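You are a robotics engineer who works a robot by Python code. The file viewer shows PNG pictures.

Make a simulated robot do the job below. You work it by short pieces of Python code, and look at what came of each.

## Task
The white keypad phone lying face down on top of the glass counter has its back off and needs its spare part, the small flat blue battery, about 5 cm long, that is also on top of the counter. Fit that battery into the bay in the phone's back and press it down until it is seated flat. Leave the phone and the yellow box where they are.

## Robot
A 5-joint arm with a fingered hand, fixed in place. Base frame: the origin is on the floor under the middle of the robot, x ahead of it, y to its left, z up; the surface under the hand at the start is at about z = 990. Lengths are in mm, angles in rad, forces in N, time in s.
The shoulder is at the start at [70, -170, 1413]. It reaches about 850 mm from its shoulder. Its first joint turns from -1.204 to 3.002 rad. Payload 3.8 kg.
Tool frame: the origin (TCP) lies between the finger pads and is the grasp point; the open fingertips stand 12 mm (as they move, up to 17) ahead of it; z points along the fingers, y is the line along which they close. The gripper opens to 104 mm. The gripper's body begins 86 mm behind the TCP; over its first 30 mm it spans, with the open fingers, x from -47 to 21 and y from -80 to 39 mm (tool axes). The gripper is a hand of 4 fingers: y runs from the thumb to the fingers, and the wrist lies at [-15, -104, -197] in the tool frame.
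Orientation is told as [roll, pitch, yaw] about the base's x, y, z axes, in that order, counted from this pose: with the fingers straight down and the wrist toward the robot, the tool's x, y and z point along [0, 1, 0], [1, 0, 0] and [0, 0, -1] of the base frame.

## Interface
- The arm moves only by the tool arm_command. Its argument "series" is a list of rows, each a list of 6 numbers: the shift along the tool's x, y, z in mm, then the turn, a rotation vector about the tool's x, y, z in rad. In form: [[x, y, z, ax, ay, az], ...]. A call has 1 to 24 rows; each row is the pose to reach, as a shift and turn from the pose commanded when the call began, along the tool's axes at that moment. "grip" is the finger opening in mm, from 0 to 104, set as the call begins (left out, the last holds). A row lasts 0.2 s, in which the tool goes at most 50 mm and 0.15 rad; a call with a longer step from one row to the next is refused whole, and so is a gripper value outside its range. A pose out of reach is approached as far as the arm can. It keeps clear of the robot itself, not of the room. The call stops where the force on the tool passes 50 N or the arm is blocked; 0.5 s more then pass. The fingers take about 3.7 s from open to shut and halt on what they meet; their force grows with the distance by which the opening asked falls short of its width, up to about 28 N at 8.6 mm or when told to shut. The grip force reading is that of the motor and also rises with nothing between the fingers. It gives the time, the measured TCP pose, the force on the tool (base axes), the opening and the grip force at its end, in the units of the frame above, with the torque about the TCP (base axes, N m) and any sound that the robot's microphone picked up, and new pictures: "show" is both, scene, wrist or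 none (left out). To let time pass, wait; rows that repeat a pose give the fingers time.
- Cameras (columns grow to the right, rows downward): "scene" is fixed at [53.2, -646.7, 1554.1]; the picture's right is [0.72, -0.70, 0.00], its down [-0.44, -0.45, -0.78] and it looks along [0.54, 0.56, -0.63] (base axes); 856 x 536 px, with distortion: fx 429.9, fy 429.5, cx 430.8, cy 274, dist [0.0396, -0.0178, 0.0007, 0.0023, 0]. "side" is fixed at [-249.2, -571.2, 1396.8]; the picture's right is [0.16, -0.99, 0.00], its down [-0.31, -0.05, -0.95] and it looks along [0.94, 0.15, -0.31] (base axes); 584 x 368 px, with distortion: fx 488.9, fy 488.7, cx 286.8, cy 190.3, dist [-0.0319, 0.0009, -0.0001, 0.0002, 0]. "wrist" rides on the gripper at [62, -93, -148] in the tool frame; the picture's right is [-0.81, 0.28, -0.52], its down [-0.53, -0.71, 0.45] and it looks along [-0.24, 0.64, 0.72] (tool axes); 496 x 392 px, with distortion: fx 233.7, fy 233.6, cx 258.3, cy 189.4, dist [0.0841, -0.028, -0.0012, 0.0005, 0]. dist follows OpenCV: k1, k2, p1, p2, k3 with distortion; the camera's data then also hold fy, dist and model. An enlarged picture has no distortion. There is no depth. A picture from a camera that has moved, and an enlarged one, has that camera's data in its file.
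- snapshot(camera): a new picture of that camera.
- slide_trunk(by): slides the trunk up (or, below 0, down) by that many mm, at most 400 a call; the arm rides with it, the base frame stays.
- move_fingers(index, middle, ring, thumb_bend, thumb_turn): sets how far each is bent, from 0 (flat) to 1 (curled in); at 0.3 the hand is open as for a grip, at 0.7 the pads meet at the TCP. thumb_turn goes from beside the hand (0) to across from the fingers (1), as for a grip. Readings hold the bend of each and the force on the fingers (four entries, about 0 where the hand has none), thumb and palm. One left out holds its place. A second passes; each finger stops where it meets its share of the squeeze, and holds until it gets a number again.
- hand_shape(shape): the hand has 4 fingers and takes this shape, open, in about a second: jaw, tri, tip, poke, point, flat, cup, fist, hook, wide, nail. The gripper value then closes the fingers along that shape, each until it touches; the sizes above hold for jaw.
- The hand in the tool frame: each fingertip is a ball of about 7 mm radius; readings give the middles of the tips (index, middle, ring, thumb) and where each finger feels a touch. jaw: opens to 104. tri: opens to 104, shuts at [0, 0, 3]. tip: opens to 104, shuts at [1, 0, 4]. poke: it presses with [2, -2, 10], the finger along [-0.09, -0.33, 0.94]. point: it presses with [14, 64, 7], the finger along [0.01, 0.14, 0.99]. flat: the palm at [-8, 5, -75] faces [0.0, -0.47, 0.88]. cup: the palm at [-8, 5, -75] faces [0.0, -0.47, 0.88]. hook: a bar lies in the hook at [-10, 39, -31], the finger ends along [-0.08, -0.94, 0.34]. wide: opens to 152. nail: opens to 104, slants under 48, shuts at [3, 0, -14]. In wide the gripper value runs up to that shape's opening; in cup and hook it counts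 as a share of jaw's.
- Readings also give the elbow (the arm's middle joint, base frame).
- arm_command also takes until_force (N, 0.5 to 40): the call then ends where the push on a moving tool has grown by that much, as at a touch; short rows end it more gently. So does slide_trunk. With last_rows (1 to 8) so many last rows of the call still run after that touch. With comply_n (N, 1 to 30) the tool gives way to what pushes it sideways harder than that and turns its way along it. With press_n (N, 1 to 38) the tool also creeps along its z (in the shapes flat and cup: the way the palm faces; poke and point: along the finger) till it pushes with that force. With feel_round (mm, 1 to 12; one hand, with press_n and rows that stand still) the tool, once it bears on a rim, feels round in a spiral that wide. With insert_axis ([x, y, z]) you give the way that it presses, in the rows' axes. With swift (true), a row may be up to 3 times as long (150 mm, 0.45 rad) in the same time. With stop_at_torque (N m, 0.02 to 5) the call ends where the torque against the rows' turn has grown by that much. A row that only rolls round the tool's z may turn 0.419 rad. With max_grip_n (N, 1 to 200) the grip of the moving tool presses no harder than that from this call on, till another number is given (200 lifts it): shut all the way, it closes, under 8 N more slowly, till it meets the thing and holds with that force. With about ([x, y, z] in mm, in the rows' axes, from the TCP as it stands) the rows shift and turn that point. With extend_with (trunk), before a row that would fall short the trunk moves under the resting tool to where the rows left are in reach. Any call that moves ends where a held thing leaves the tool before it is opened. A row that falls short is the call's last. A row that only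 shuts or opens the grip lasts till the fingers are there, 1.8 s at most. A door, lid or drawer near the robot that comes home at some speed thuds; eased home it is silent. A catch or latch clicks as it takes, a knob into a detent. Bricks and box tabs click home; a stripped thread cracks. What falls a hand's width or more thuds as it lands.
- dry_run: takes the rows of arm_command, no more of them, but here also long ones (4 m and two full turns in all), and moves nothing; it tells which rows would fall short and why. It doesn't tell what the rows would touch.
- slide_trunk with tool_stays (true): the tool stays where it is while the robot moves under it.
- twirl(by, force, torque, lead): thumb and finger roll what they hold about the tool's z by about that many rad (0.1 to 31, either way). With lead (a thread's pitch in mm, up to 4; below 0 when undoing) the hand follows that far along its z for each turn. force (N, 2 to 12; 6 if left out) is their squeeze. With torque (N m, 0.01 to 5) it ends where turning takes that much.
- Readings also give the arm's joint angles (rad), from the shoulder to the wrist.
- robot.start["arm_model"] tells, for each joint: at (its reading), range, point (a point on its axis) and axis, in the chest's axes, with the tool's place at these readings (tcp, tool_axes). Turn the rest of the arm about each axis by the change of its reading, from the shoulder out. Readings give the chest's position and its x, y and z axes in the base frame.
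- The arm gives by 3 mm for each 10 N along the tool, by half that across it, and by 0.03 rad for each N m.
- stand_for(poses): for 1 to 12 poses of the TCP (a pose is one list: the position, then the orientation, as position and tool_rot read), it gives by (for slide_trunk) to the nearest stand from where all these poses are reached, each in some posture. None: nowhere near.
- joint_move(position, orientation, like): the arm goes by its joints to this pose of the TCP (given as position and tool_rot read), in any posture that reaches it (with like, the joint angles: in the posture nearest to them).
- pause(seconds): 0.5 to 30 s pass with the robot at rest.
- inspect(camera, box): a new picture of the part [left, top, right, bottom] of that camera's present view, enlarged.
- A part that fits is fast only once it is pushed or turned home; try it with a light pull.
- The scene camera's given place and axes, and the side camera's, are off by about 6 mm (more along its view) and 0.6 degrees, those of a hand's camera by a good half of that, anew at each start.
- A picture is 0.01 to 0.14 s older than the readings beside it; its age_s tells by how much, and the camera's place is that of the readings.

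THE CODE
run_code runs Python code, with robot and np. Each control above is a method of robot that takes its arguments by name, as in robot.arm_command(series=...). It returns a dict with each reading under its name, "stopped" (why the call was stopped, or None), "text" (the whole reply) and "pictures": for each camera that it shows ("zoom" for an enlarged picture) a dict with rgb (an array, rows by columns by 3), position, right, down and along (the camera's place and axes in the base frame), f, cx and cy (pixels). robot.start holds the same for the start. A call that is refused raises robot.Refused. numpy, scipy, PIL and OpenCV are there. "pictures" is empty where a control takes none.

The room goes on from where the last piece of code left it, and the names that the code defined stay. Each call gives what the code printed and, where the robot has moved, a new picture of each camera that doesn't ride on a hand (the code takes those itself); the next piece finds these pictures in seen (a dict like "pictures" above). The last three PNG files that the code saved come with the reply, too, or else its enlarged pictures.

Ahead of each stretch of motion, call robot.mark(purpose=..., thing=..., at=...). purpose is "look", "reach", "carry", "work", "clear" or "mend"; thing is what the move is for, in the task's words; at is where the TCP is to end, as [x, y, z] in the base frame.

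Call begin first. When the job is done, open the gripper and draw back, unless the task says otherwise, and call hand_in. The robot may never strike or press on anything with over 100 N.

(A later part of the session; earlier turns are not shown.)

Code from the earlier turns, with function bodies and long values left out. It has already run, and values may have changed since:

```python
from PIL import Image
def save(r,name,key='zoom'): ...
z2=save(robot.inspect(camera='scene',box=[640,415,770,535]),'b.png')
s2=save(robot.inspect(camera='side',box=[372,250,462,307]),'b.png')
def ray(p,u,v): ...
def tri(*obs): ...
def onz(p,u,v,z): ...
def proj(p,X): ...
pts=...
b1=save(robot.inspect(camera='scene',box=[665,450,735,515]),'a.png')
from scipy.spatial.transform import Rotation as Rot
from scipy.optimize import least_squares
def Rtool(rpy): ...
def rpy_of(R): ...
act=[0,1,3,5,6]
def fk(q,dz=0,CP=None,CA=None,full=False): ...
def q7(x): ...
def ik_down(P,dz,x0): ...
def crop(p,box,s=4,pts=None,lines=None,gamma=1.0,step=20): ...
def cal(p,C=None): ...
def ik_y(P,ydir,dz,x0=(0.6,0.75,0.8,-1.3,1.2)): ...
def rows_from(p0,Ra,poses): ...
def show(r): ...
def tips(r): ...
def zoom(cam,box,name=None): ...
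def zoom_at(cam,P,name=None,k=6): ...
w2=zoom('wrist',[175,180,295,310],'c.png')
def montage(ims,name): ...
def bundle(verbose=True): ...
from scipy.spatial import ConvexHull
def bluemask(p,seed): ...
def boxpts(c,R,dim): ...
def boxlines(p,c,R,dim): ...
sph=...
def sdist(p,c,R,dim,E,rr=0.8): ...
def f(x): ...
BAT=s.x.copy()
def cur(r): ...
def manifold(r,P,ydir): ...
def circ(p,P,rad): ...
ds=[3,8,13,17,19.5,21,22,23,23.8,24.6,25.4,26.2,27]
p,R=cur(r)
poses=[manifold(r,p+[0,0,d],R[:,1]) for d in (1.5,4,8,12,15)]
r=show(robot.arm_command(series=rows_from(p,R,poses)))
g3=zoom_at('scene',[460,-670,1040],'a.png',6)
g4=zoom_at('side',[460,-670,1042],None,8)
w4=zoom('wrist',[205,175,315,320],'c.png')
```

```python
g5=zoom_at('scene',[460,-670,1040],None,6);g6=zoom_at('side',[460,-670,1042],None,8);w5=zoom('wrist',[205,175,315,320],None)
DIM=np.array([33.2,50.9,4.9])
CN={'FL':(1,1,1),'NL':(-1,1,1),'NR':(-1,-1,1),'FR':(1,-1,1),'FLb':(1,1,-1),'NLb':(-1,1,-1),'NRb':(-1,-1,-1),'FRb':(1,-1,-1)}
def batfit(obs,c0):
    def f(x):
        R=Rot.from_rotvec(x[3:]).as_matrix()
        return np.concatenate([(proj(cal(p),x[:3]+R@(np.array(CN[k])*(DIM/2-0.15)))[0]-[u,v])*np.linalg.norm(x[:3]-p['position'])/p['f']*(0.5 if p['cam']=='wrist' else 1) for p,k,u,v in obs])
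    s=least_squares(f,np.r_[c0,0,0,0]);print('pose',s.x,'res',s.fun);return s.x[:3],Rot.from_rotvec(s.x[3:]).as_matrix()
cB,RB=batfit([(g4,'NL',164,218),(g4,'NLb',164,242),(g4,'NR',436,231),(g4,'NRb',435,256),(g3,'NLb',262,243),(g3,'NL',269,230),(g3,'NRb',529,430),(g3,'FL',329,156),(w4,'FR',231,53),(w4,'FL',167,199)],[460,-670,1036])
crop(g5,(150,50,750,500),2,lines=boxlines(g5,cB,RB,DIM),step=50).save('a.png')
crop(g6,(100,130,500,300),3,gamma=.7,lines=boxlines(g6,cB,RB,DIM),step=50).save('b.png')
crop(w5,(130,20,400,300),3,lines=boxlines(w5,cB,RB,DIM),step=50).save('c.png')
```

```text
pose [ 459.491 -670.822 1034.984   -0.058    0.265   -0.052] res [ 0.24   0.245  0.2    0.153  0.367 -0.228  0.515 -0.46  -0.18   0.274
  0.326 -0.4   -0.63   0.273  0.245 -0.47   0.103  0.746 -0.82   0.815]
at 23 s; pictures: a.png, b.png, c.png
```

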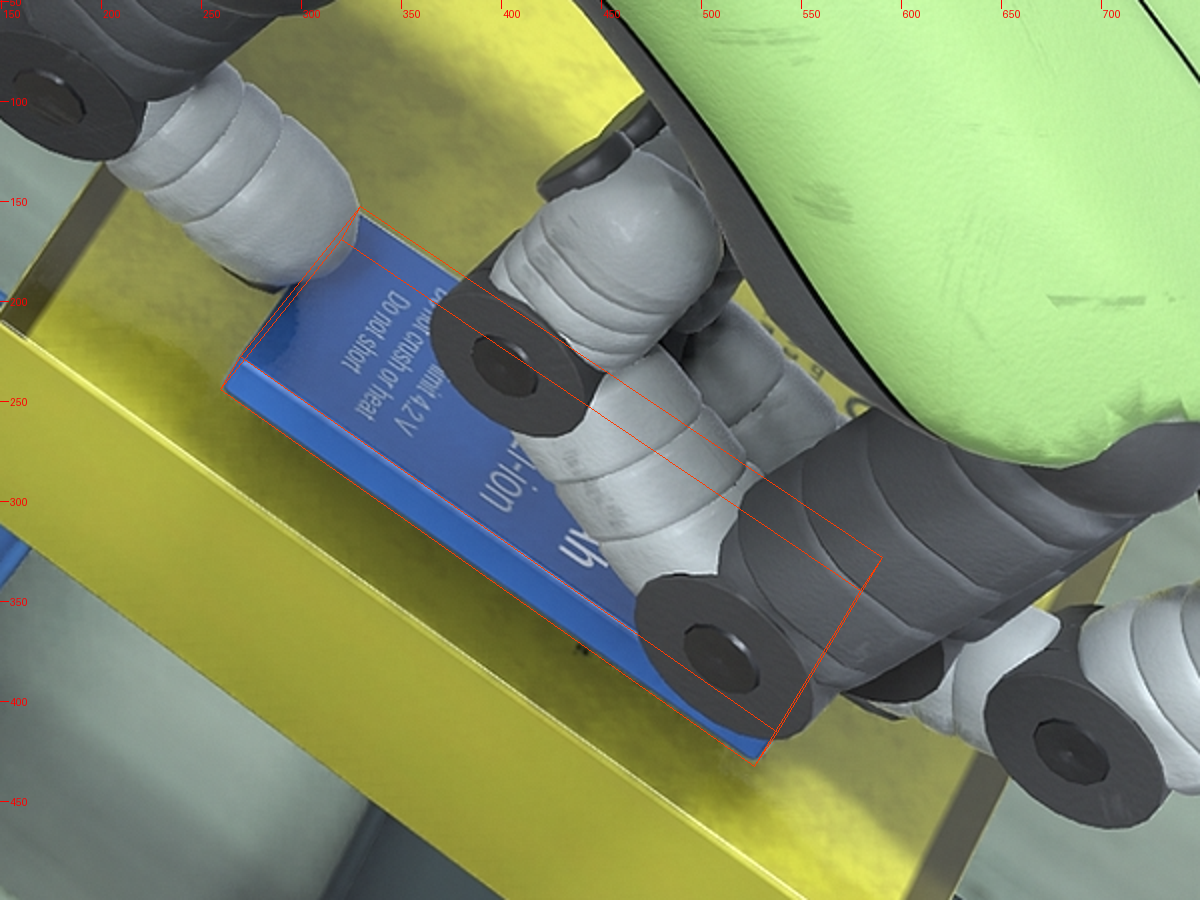

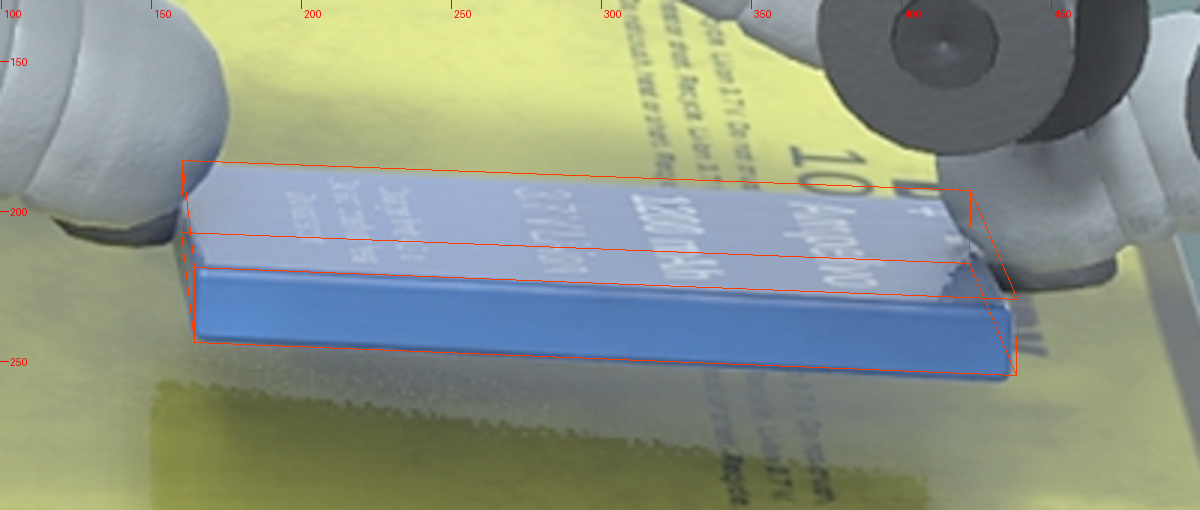

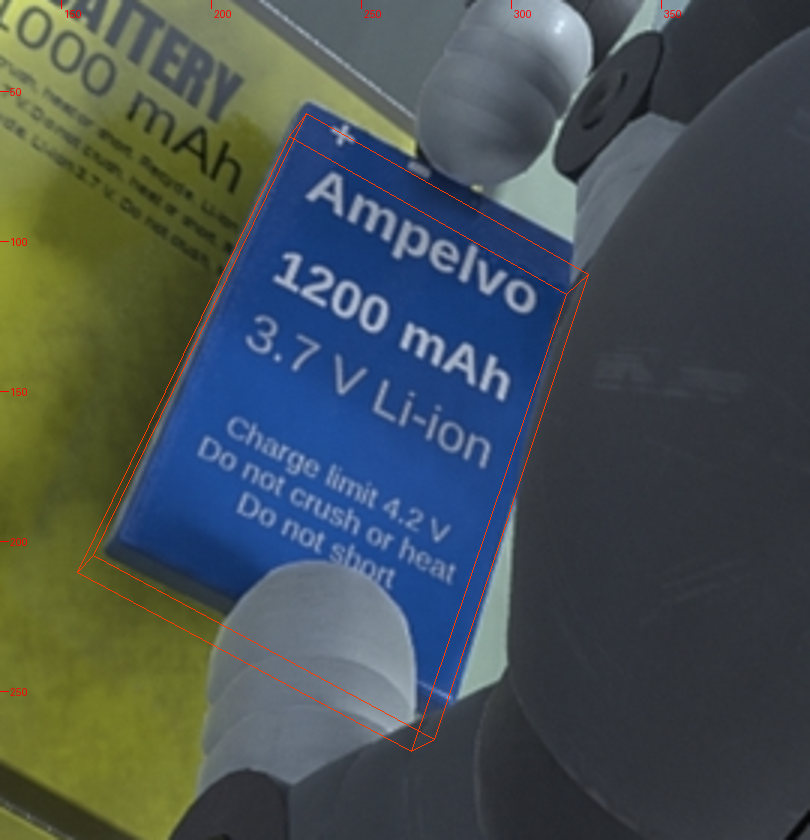

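```python
from scipy.ndimage import map_coordinates, gaussian_filter
def outline(p,c,R,dim=None,rr=0.7,stepmm=0.8):
    dim=DIM if dim is None else dim
    V=(boxpts(c,R,dim-2*rr)[:,None]+rr*sph[None]).reshape(-1,3)
    q=proj(cal(p),V);h=ConvexHull(q);q=q[np.r_[h.vertices,h.vertices[0]]]
    sc=p['f']/np.linalg.norm(c-p['position']);P=[];Nn=[]
    for a,b in zip(q[:-1],q[1:]):
        L=np.linalg.norm(b-a)
        if L<1.5*sc: continue
        t=(b-a)/L;n=np.array([t[1],-t[0]])
        if n@(a-q.mean(0))<0:n=-n
        for s in np.arange(.4*sc,L,stepmm*sc): P.append(a+t*s);Nn.append(n)
    return np.array(P),np.array(Nn),sc,q
def edgepts(p,c,R,win=1.2,thr=35):
    P,Nn,sc,_=outline(p,c,R);a=gaussian_filter(p['rgb'].astype(float),(.8,.8,0))
    ts=np.arange(-win*sc,win*sc,.25);E=[]
    smp=lambda Q:np.stack([map_coordinates(a[...,k],[Q[:,1],Q[:,0]],order=1,mode='nearest') for k in range(3)],1)
    for q,n in zip(P,Nn):
        col=smp(q+ts[:,None]*n);b=col[:,2]-col[:,0];g=-np.gradient(b,ts);i=g.argmax()
        if i<2 or i>len(ts)-3 or g[i]<5: continue
        e=q+ts[i]*n;ci=smp(np.array([e-3*n,e+3*n]));bb=ci[:,2]-ci[:,0]
        if bb[0]>thr and bb[1]<30: E.append(e)
    return np.array(E).reshape(-1,2)
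def refine(pics,c,R,woff=np.zeros(3),wins=(1.8,1.0,0.6)):
    x=np.r_[c,Rot.from_matrix(R).as_rotvec(),woff]
    cc=lambda x,p:x[:3]+(x[6:] if p['cam']=='wrist' else 0)
    for win in wins:
        Es=[edgepts(p,cc(x,p),Rot.from_rotvec(x[3:6]).as_matrix(),win) for p in pics]
        def f(x): return np.concatenate([sdist(p,cc(x,p),Rot.from_rotvec(x[3:6]).as_matrix(),DIM,E,.7) for p,E in zip(pics,Es)]+[x[6:]*WOFF])
        s=least_squares(f,x,loss='cauchy',f_scale=.2);x=s.x
    print('pose',x,'n',[len(E) for E in Es],'med',np.median(abs(s.fun)))
    return x,Es
def overlay(p,x,E,name,s=2.5):
    c=x[:3]+(x[6:] if p['cam']=='wrist' else 0);R=Rot.from_rotvec(x[3:6]).as_matrix()
    q=outline(p,c,R)[3];lo=(q.min(0)-35).astype(int);hi=(q.max(0)+35).astype(int)
    im=crop(p,(lo[0],lo[1],hi[0],hi[1]),s,pts=E[::2],lines=[q],step=50,gamma=.8)
    if name: im.save(name)
    return im
WOFF=0.1
# check on the resting battery, with its sizes free
x0,Es=refine([b1,s2,w2],BAT[:3],np.eye(3))
def f(x): return np.concatenate([sdist(p,x[:3]+(x[7:] if p['cam']=='wrist' else 0),Rot.from_euler('z',x[3]).as_matrix(),x[4:7],E,.7) for p,E in zip([b1,s2,w2],Es)]+[x[7:]*.1])
s=least_squares(f,np.r_[BAT,0,0,0],loss='cauchy',f_scale=.2);print(s.x);DIM=s.x[4:7].copy()
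x0,Es=refine([b1,s2,w2],BAT[:3],np.eye(3))
xB,Es=refine([g5,g6,w5],cB,RB,np.array([0,-1,.8]))
for p,E,n in zip([g5,g6,w5],Es,'abc'): overlay(p,xB,E,n+'.png')
```

```text
pose [ 459.568 -670.254 1024.178    0.       0.009    0.001   -0.907   -0.457
   -0.358] n [286, 167, 172] med 0.04102275720578899
[ 459.56  -670.257 1024.182    0.001   33.088   50.943    4.718   -0.585
   -0.084    0.376]
pose [ 459.555 -670.261 1024.184    0.002   -0.       0.002   -0.508   -0.019
    0.525] n [285, 167, 175] med 0.033339635840212684
pose [ 459.545 -670.225 1034.658   -0.031    0.262   -0.017   -1.547   -5.293
   -1.432] n [141, 146, 131] med 0.0714145707195801
at 23 s; pictures: a.png, b.png, c.png
```

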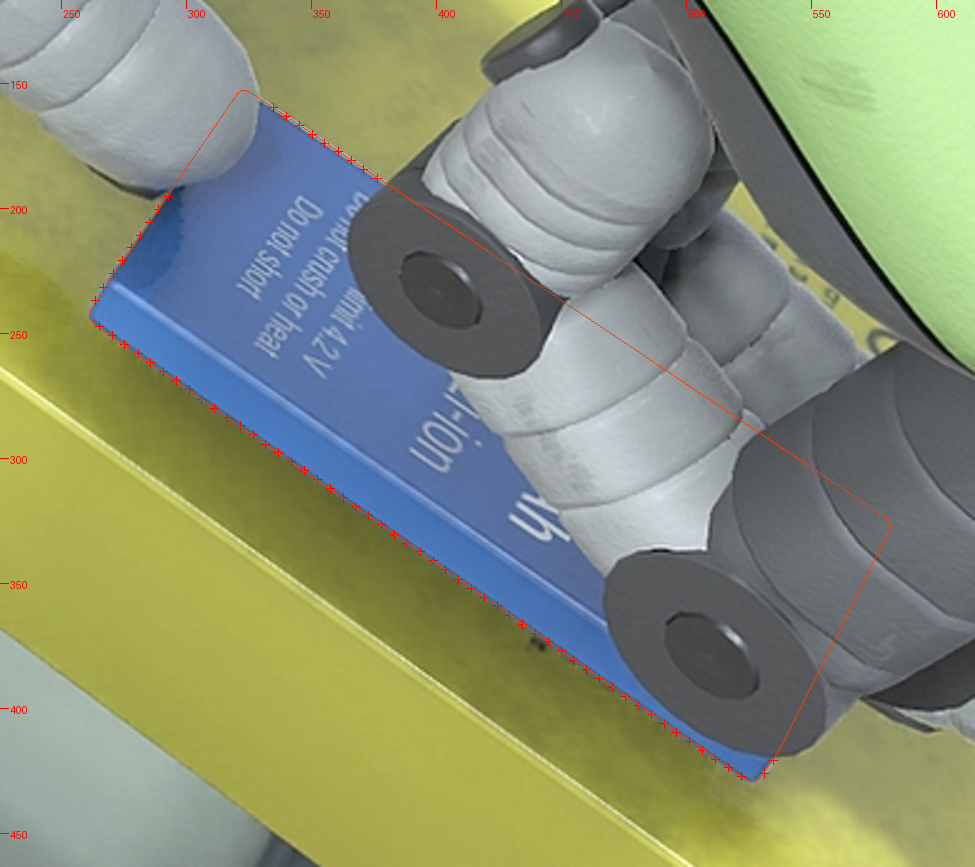

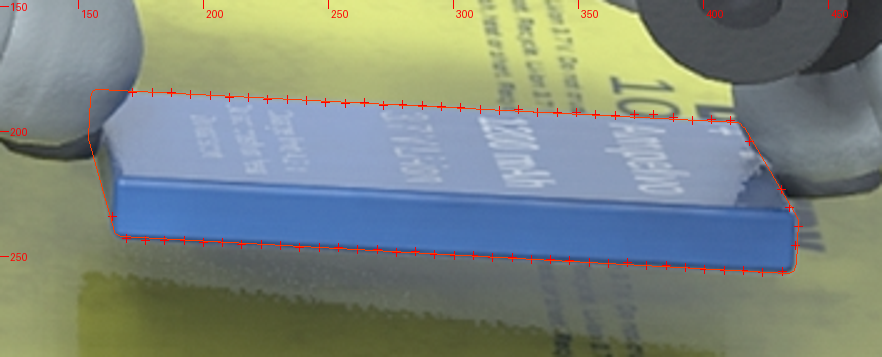

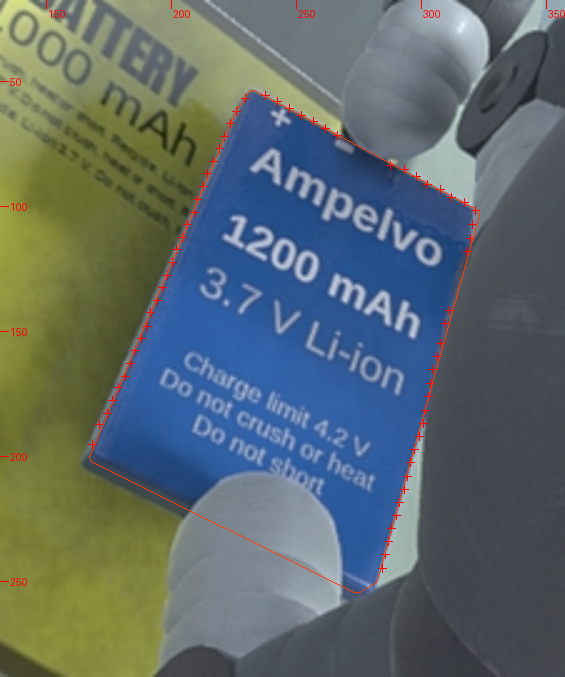

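```python
XF={k:tri(*[(cal(p),u,v) for p,u,v in pts[k][:2]]) for k in pts if k[:3] in('scr','bay')}
for k in XF: print(k,*XF[k])
ZR=np.mean([XF[k][0][2] for k in XF if k[:3]=='scr'])
BAY={k:onz(cal(pts['bay'+k][0][0]),*pts['bay'+k][0][1:],ZR-0.2) for k in('FL','NL','NR','FR')}
BAYs={k:onz(cal(pts['bay'+k][1][0]),*pts['bay'+k][1][1:],ZR-0.2) for k in('FL','NL','NR','FR')}
print(ZR,BAY,BAYs);CBAY=np.mean(list(BAY.values()),0);print(CBAY)
def grasp_of(r,x):
    p,R=cur(r);return R.T@(x[:3]-p),R.T@Rot.from_rotvec(x[3:6]).as_matrix()
def for_battery(r,G,c,ldir):
    q=np.array(r['joint angles']);dz=74-r['trunk travel left (down, up)'][1]
    pm,Rm=fk(q,dz);Rm=Rot.from_matrix(Rm).as_matrix();p,R=cur(r);D=R@Rm.T
    ldir=np.array(ldir,float)/np.linalg.norm(ldir)
    def F(x):
        a,B=fk(q7(x),dz);return a-pm+p,D@Rot.from_matrix(B).as_matrix()
    def f(x):
        a,B=F(x);return np.r_[a+B@G[0]-c,300*(B@G[1][:,1]-ldir)]
    return F(least_squares(f,q[act]).x)
G=grasp_of(r,xB);l0=Rot.from_rotvec(xB[3:6]).as_matrix()[:,1];print(G[0],l0)
cH=CBAY+[0,0,9.5];c0=xB[:3]
ctrl=[c0,c0+[5,25,9],cH+[-2,-8,36],cH]
N=18;poses=[]
for i in range(1,N+1):
    t=i/N;u=t*t*(3-2*t)
    c=(1-u)**3*ctrl[0]+3*u*(1-u)**2*ctrl[1]+3*u*u*(1-u)*ctrl[2]+u**3*ctrl[3]
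    a,B=for_battery(r,G,c,l0*(1-u)+u*np.array([0.002,1,0]));poses.append((a,B));print(c,a,rpy_of(B),Rot.from_matrix(B@G[1]).as_rotvec())
a,B=for_battery(r,G,CBAY,[0,1,0]);print('final',a,rpy_of(B),Rot.from_matrix(B@G[1]).as_rotvec())
rows=rows_from(*cur(r),poses);print(robot.dry_run(series=rows)['text'])
```

```text
screwFL [ 510.177 -477.491 1004.122] [0.13784836230456093, 0.13784836230447034]
screwNL [ 468.258 -477.065 1003.517] [0.06475111309488091, 0.06475111309494792]
screwFM [ 510.076 -542.826 1004.074] [0.025652384255685244, 0.02565238425598059]
screwNM [ 468.096 -542.998 1003.886] [0.04799390274798376, 0.04799390274784814]
screwFR [ 509.897 -581.285 1004.241] [0.0030733687720059777, 0.003073368771901707]
screwNR [ 467.778 -581.336 1003.891] [0.09631631605838863, 0.0963163160585045]
bayFL [ 506.063 -517.157 1004.082] [0.0002402182656933449, 0.00024021826548864194]
bayNL [ 471.79  -517.168 1003.585] [0.17897404215517806, 0.17897404215500487]
bayFR [ 506.348 -569.516 1004.016] [0.09309441100506734, 0.09309441100505925]
bayNR [ 471.244 -569.595 1003.78 ] [0.21824764691783244, 0.21824764691769583]
bayFLb [ 506.543 -517.076  997.959] [0.08271095724294585, 0.08271095724314204]
1003.9550921706833 {'FL': array([ 506.333, -517.087, 1003.755]), 'NL': array([ 471.614, -517.387, 1003.755]), 'NR': array([ 471.317, -569.374, 1003.755]), 'FR': array([ 506.539, -569.578, 1003.755])} {'FL': array([ 506.69 , -517.111, 1003.755]), 'NL': array([ 471.575, -517.013, 1003.755]), 'NR': array([ 471.189, -569.808, 1003.755]), 'FR': array([ 506.893, -569.424, 1003.755])}
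[ 488.951 -543.357 1003.755]
[ 0.844  0.708 -5.377] [ 0.013  0.999 -0.033]
[ 459.683 -669.54  1034.898] [ 458.235 -668.914 1029.641] [-0.114 -0.016 -1.571] [-0.03   0.262 -0.017]
[ 460.119 -667.416 1035.57 ] [ 458.664 -666.786 1030.316] [-0.115 -0.015 -1.571] [-0.03   0.264 -0.017]
[ 460.927 -663.598 1036.586] [ 459.462 -662.962 1031.335] [-0.117 -0.014 -1.57 ] [-0.028  0.265 -0.016]
[ 462.194 -657.78  1037.826] [ 460.719 -657.135 1032.579] [-0.118 -0.012 -1.57 ] [-0.027  0.267 -0.015]
[ 463.978 -649.767 1039.131] [ 462.5   -649.112 1033.886] [-0.119 -0.01  -1.569] [-0.025  0.268 -0.015]
[ 466.285 -639.59  1040.306] [ 464.814 -638.924 1035.06 ] [-0.118 -0.007 -1.568] [-0.023  0.266 -0.013]
[ 469.049 -627.557 1041.129] [ 467.602 -626.88  1035.878] [-0.113 -0.005 -1.567] [-0.02   0.261 -0.012]
[ 472.139 -614.242 1041.372] [ 470.738 -613.553 1036.11 ] [-0.104 -0.003 -1.566] [-0.018  0.253 -0.011]
[ 475.373 -600.416 1040.831] [ 474.041 -599.715 1035.553] [-0.091  0.    -1.565] [-0.015  0.239 -0.009]
[ 478.545 -586.941 1039.361] [ 477.303 -586.227 1034.063] [-0.074  0.003 -1.564] [-0.013  0.222 -0.008]
[ 481.455 -574.645 1036.906] [ 480.316 -573.919 1031.587] [-0.054  0.005 -1.563] [-0.01   0.203 -0.007]
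[ 483.939 -564.197 1033.533] [ 482.907 -563.461 1028.193] [-0.034  0.007 -1.561] [-0.008  0.183 -0.006]
[ 485.895 -556.01  1029.442] [ 484.964 -555.262 1024.085] [-0.015  0.009 -1.56 ] [-0.006  0.164 -0.005]
[ 487.295 -550.177 1024.974] [ 486.45  -549.419 1019.604] [ 0.001  0.011 -1.559] [-0.004  0.147 -0.004]
[ 488.186 -546.485 1020.586] [ 487.407 -545.719 1015.207] [ 0.014  0.012 -1.559] [-0.002  0.135 -0.003]
[ 488.675 -544.476 1016.814] [ 487.94  -543.704 1011.43 ] [ 0.022  0.014 -1.558] [-0.001  0.127 -0.002]
[ 488.892 -543.591 1014.208] [ 488.183 -542.814 1008.822] [ 0.027  0.014 -1.558] [-0.     0.122 -0.002]
[ 488.951 -543.357 1013.255] [ 488.249 -542.578 1007.868] [ 0.028  0.015 -1.558] [ 0.     0.12  -0.002]
final [ 488.323 -542.58   998.358] [ 0.042  0.014 -1.555] [0.    0.106 0.   ]
every row is in reach
fingertips at the last pose, as now bent (base frame): [[490.0, -573.0, 1020.0], [479.0, -540.0, 1063.0], [463.0, -538.0, 1070.0], [490.0, -513.0, 1021.0]]
at 23 s; pictures: scene, side
```

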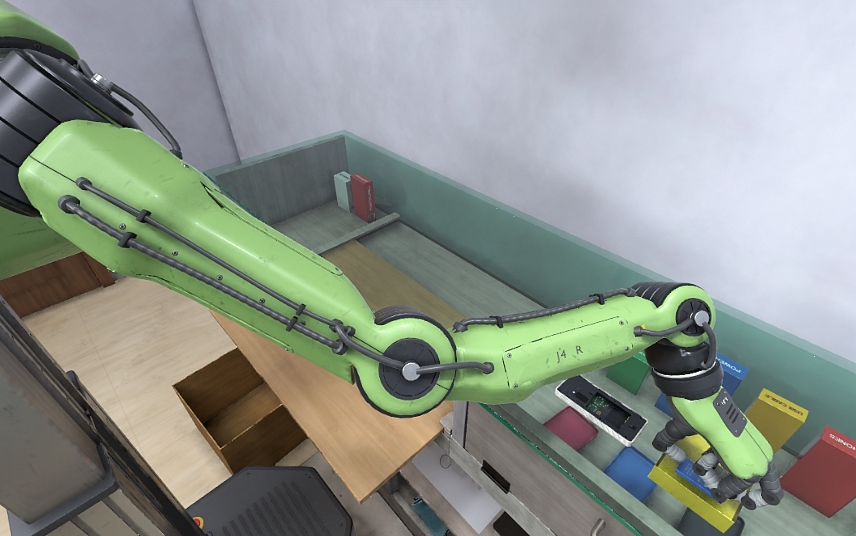

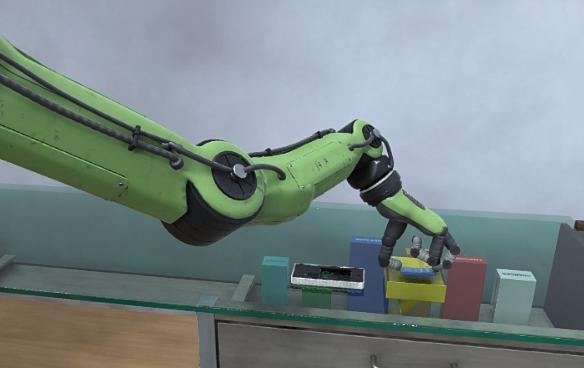

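```python
r=show(robot.arm_command(series=rows))
a,B=cur(r);cE=a+B@G[0];RE=B@G[1];print(cE,Rot.from_matrix(RE).as_rotvec())
g5=zoom_at('scene',cH,'a.png',7);g6=zoom_at('side',cH,None,8);w5=zoom('wrist',[195,175,315,320],'c.png')
crop(g6,(0,60,584,340),2,gamma=.7,step=50).save('b.png')
```

```text
clock: 24.2
position: [462.4, -648.7, 1032.5]
tool_rot: [-0.119, -0.008, -1.574]
wrist_force: [-0.1, 0.6, 0.1]
moment: [0.03, 0.03, 0.0]
gripper_width: 33.3
grasp_force: 0.1
shape: nail
bend: [0.7, 0.94, 0.96, 0.47, 1.0]
finger forces: [0.0, 0.0, 0.0, 0.1, 0.1, 0.0]
fingertips: [[2.0, 22.5, -13.6], [-8.2, -4.6, -47.6], [-25.7, -6.9, -56.4], [2.2, -24.3, -15.5]]
joint angles: [0.543, 0.782, 0.0, 1.0, 0.0, -1.511, 1.124]
elbow: [222.8, -410.1, 1223.7]
joints allow a turn about the tool's z of: [0.0, 0.0]
trunk travel left (down, up): [-866.0, 74.0]
chest position: [-4.7, -7.2, 1414.4]
chest axes: [[1.0, 0.0, 0.0036], [0.0, 1.0, 0.0058], [-0.0036, -0.0058, 1.0]]
stopped in row 6: the held thing left the tool; the commanded pose is now the measured one
[ 463.874 -649.371 1037.744] [-0.022  0.268 -0.019]
at 25 s; pictures: scene, side, a.png, c.png, b.png
```

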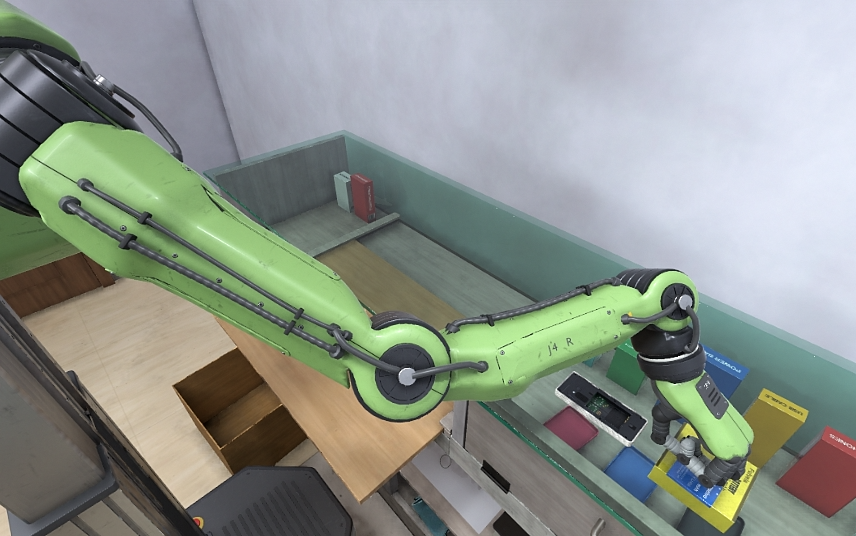

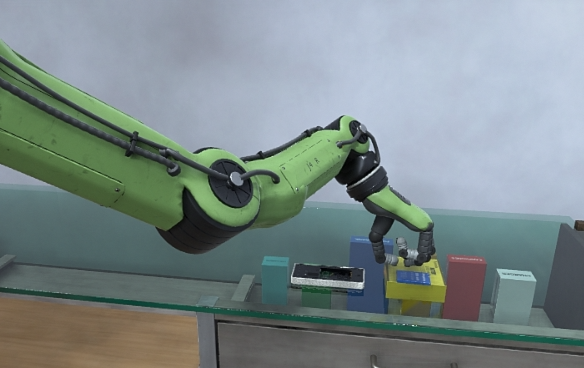

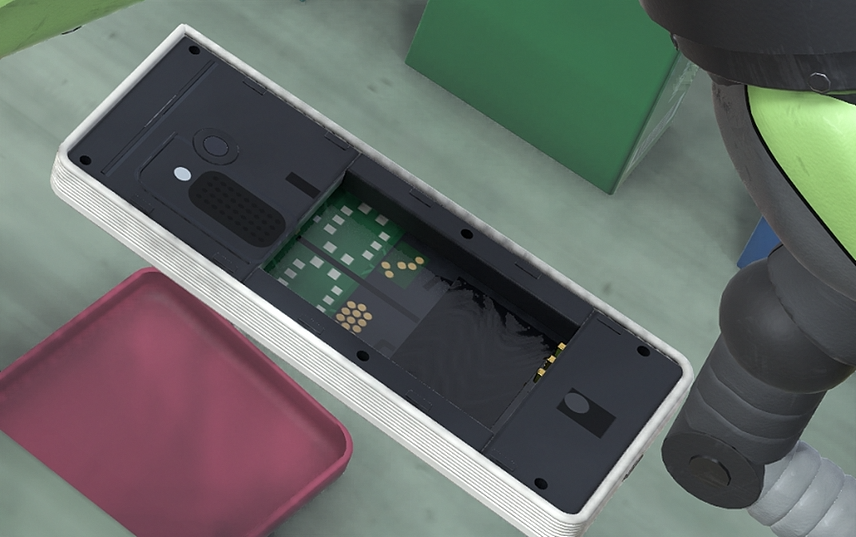

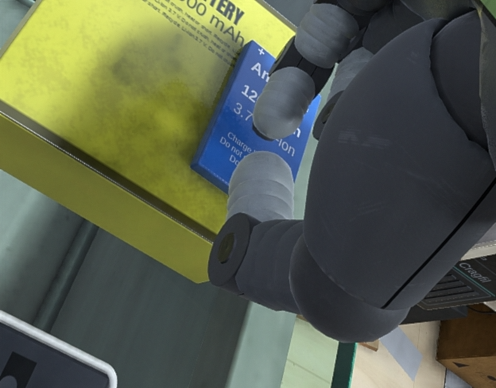

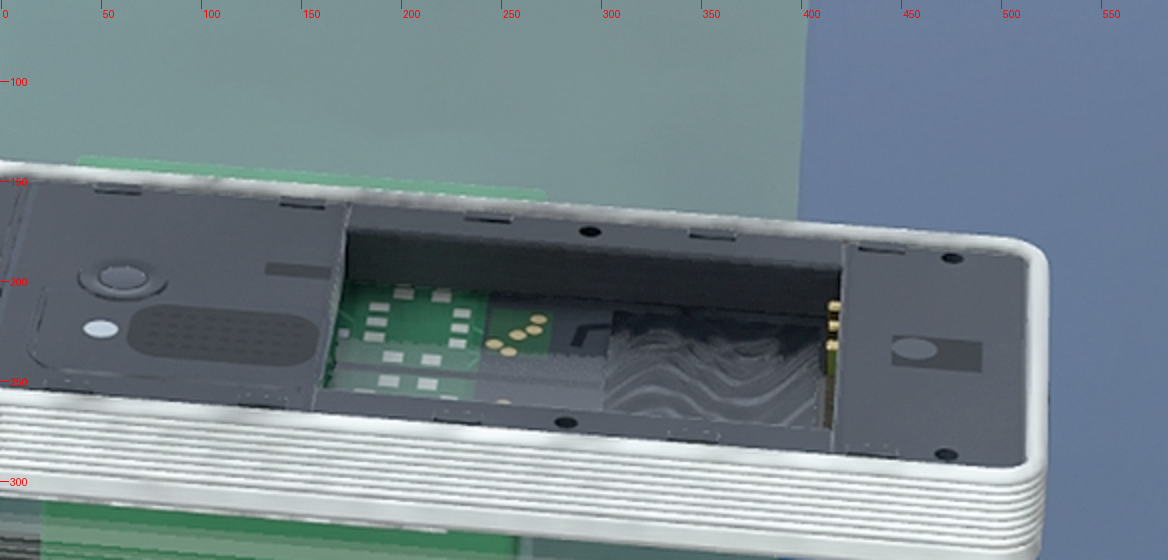

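```python
g5=zoom_at('scene',[460,-660,1025],'c.png',6);g6=zoom_at('side',[460,-660,1028],None,8)
Image.fromarray(g6['rgb']).resize((1168,744)).save('b.png')
ZB=1024.18-DIM[2]/2
print('box corners',onz(cal(z2),211,230,ZB),onz(cal(s2),85,203,ZB),onz(cal(z2),555,477,ZB),onz(cal(s2),482,233,ZB),onz(cal(z2),343,35,ZB))
for th in (0,15,20,25,30,35):
    t=np.radians(th);a,B=manifold(r,[452,-642,1012],[-np.sin(t),-np.cos(t),0.014]);print(th,rpy_of(B))
```

```text
box corners [ 444.341 -625.778 1021.821] [ 442.95  -622.265 1021.821] [ 444.568 -715.079 1021.821] [ 443.719 -714.518 1021.821] [ 532.958 -625.62  1021.821]
0 [-0.134 -0.014 -1.571]
15 [ 0.005 -0.014 -1.833]
20 [ 0.062 -0.014 -1.92 ]
25 [ 0.131 -0.014 -2.007]
30 [ 0.235 -0.014 -2.094]
35 [ 0.362 -0.003 -2.178]
at 25 s; pictures: c.png, b.png
```

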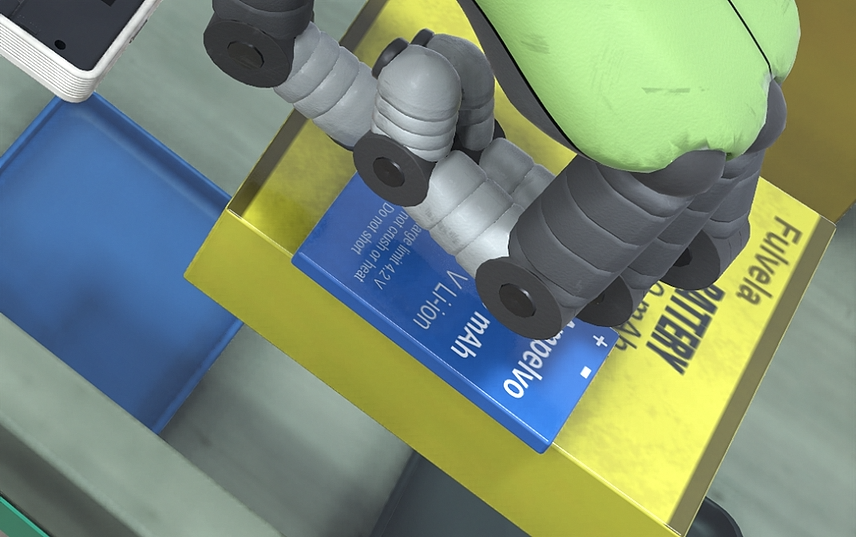

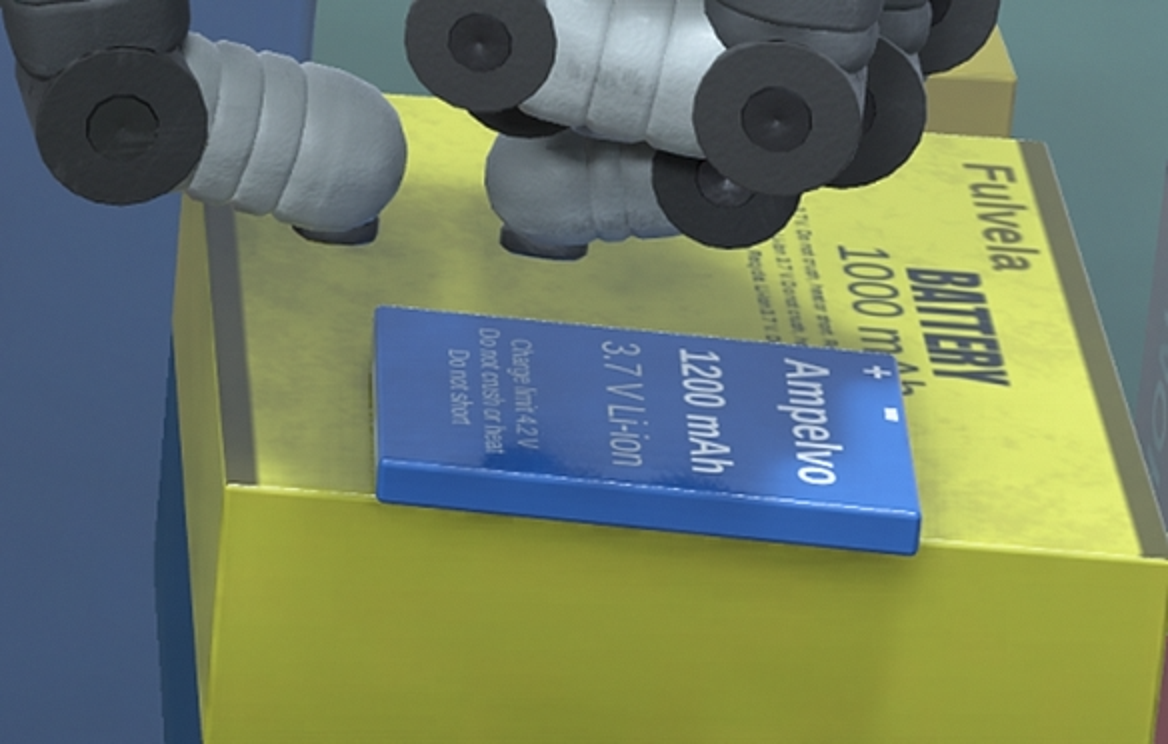

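```python
cB,RB=batfit([(g6,'FL',188,153),(g6,'NL',189,230),(g6,'NR',460,257),(g6,'FR',449,177),(g5,'NLb',291,262),(g5,'NRb',542,456)],[460,-665,1024])
xB,Es=refine([g5,g6],cB,RB)
rr=robot.snapshot(camera='side');print([k for k in rr]);print(rr['text'])
print(robot.dry_run(series=[[0]*6])['text'])
print(onz(cal(g5),226,209,ZB),onz(cal(g6),113,242,ZB))
```

```text
pose [ 458.12  -665.828 1024.084   -0.004    0.006   -0.048] res [ 0.165 -0.037  0.312  0.085  0.329 -0.019  0.027  0.064 -0.159  0.008
 -0.261 -0.373]
pose [ 457.895 -665.658 1024.254   -0.      -0.002   -0.045    0.       0.
    0.   ] n [183, 184] med 0.04348471605057927
['stopped', 'text', 'taken', 'pictures']
taken
every row is in reach
fingertips at the last pose, as now bent (base frame): [[468.0, -654.0, 1045.0], [460.0, -643.0, 1081.0], [445.0, -640.0, 1091.0], [468.0, -635.0, 1046.0]]
[ 444.381 -625.459 1021.821] [ 444.09  -625.377 1021.821]
at 25 s; pictures: scene, side
```

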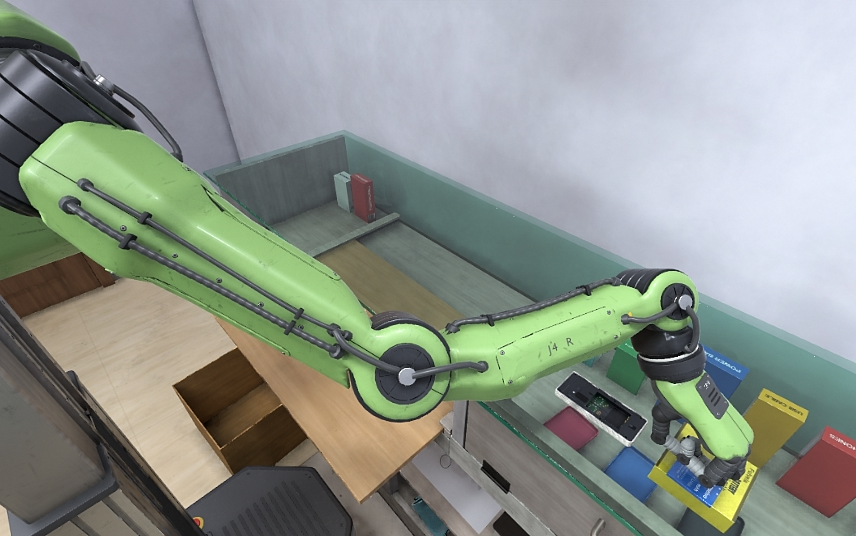

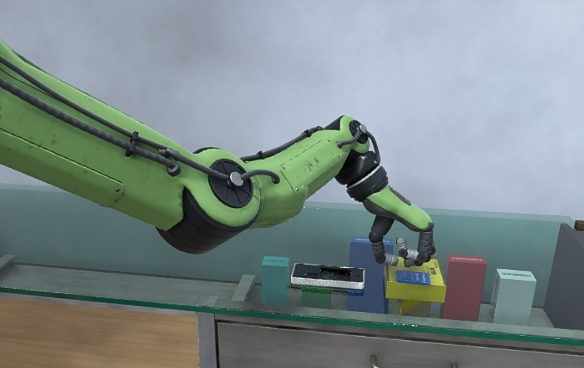

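```python
PPt=np.array([1.3,0.3,-14.])
def pinch_pose(r,c,th,roll=0.012):
    return for_battery(r,(PPt,np.eye(3)),np.array(c,float),[-np.sin(th),-np.cos(th),roll])
def pinch_now(r):
    p,R=cur(r);return p+R@PPt,np.arctan2(-R[0,1],-R[1,1])
ease=lambda t:t*t*(3-2*t)
robot.mark(purpose='mend',thing='blue battery',at=[456,-665,1016])
r_=dict(r);r_['position']=[462.8,-646.0,1033.2]
c0,th0=pinch_now(r_);c1=np.array([457.7,-665.5,1042]);print(c0,th0)
poses=[pinch_pose(r_,c0+(c1-c0)*ease(i/8),th0+(0.045-th0)*ease(i/8)) for i in range(1,9)]
r=show(robot.arm_command(series=rows_from(*cur(r_),poses),grip=52))
print(tips(r),pinch_now(r))
g3=zoom_at('scene',[458,-666,1030],'a.png',6);g4=zoom_at('side',[458,-666,1032],'b.png',7);w4=zoom('wrist',[205,175,315,320],'c.png')
print(robot.dry_run(series=[[0]*6])['text'])
```

```text
[ 465.752 -646.199 1046.949] 0.0032036732051035164
clock: 27.2
position: [453.8, -666.9, 1025.4]
tool_rot: [-0.108, -0.016, -1.611]
wrist_force: [0.0, 0.2, 0.3]
moment: [-0.03, -0.01, -0.02]
gripper_width: 52.1
grasp_force: 0.1
shape: nail
bend: [0.57, 0.93, 0.95, 0.38, 1.0]
finger forces: [0.1, 0.1, 0.0, 0.0, 0.0, 0.0]
fingertips: [[0.5, 33.1, -11.3], [-9.0, -4.5, -47.4], [-25.7, -6.9, -56.4], [0.7, -34.0, -11.1]]
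joint angles: [0.56, 0.798, 0.0, 0.918, 0.0, -1.454, 1.145]
elbow: [222.3, -413.2, 1230.6]
joints allow a turn about the tool's z of: [0.0, 0.0]
trunk travel left (down, up): [-866.0, 74.0]
chest position: [-4.7, -7.4, 1414.4]
chest axes: [[1.0, -0.0001, 0.0036], [0.0, 1.0, 0.006], [-0.0036, -0.0059, 1.0]]
[[ 454.191 -699.859 1037.108]
 [ 450.177 -661.481 1073.416]
 [ 434.66  -658.283 1084.124]
 [ 457.064 -632.833 1035.814]] (array([ 456.596, -667.092, 1039.181]), np.float64(0.0402036732051034))
every row is in reach
fingertips at the last pose, as now bent (base frame): [[455.0, -700.0, 1039.0], [451.0, -662.0, 1075.0], [437.0, -658.0, 1086.0], [458.0, -633.0, 1039.0]]
at 27 s; pictures: scene, side, a.png, b.png, c.png
```

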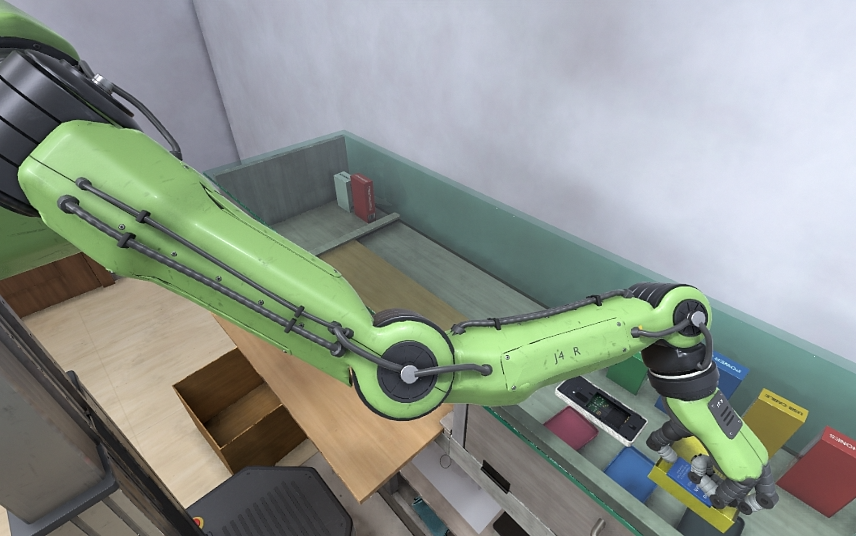

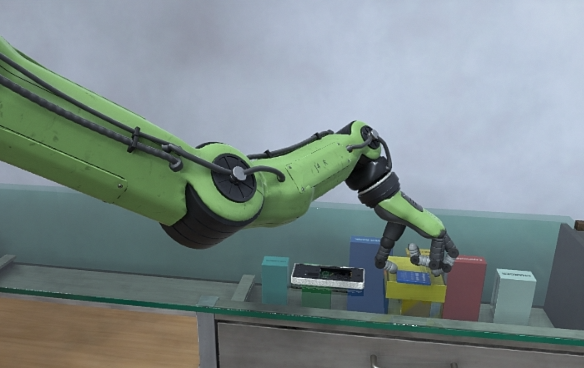

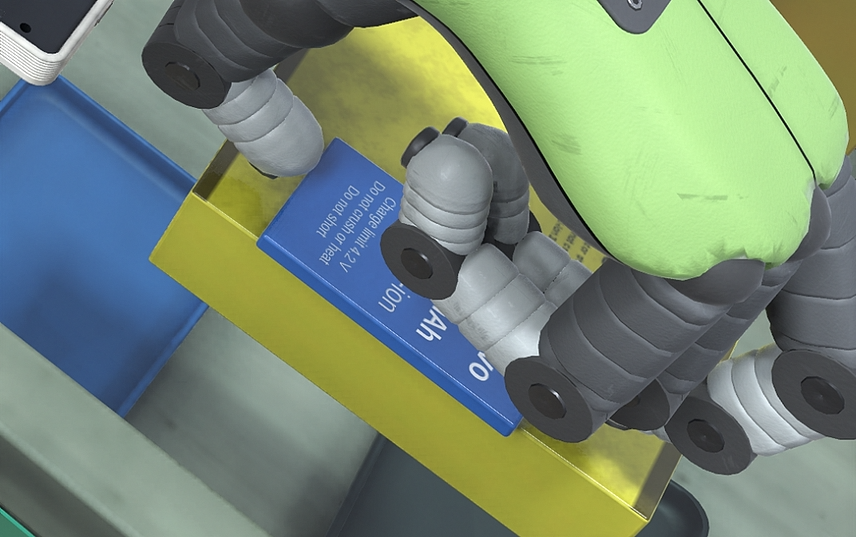

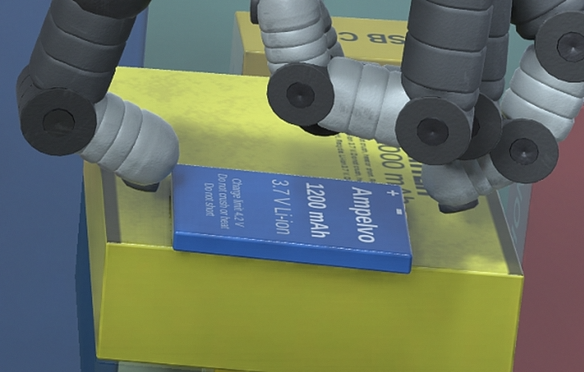

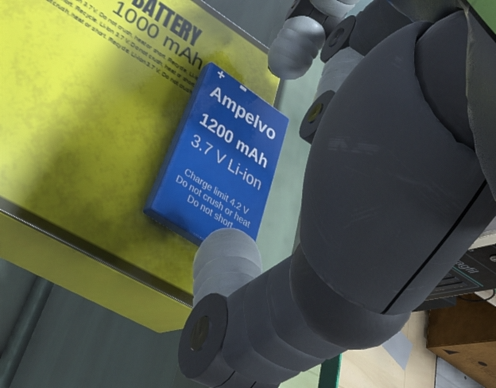

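```python
c0,th0=pinch_now(r);c1=np.array([457.9,-665.8,1029.4])
poses=[pinch_pose(r,c0+(c1-c0)*np.array([min(1,2*s),min(1,2*s),s]),0.045) for s in (.12,.4,.7,.9,1)]
r=show(robot.arm_command(series=rows_from(*cur(r),poses),grip=48.5))
print(tips(r),pinch_now(r))
if abs(pinch_now(r)[0][2]-1029.2)<1.0:
    r=show(robot.arm_command(series=[[0]*6]*2,grip=0,max_grip_n=3))
    print(tips(r),pinch_now(r))
g3=zoom_at('scene',[458,-666,1030],'a.png',6);g4=zoom_at('side',[458,-666,1032],None,8);w4=zoom('wrist',[205,175,315,320],'c.png')
crop(g4,(0,60,584,340),2,gamma=.7,step=50).save('b.png')
```

```text
clock: 28.4
position: [455.8, -666.0, 1020.0]
tool_rot: [-0.097, -0.007, -1.617]
wrist_force: [-0.2, -2.2, 3.2]
moment: [0.05, 0.04, 0.03]
gripper_width: 48.5
grasp_force: 0.0
shape: nail
bend: [0.6, 0.93, 0.95, 0.38, 1.0]
finger forces: [0.0, 0.1, 0.0, 0.0, 3.1, 0.0]
fingertips: [[0.4, 31.1, -13.2], [-9.0, -4.5, -47.4], [-24.5, -6.6, -55.2], [0.0, -31.1, -14.5]]
touch: [-, -, -, [-3.6, -26.1, -6.0]]
joint angles: [0.571, 0.789, 0.0, 0.885, 0.0, -1.428, 1.152]
elbow: [225.1, -412.5, 1226.2]
joints allow a turn about the tool's z of: [0.0, 0.0]
trunk travel left (down, up): [-866.0, 74.0]
chest position: [-5.2, -7.0, 1414.5]
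chest axes: [[1.0, -0.0001, 0.0041], [0.0001, 1.0, 0.0057], [-0.0041, -0.0057, 1.0]]
[[ 456.043 -697.052 1033.317]
 [ 451.661 -660.967 1068.016]
 [ 437.105 -658.127 1077.266]
 [ 458.644 -634.898 1034.214]] (array([ 458.438, -666.326, 1033.81 ]), np.float64(0.04620367320510348))
at 28 s; pictures: scene, side, a.png, c.png, b.png
```

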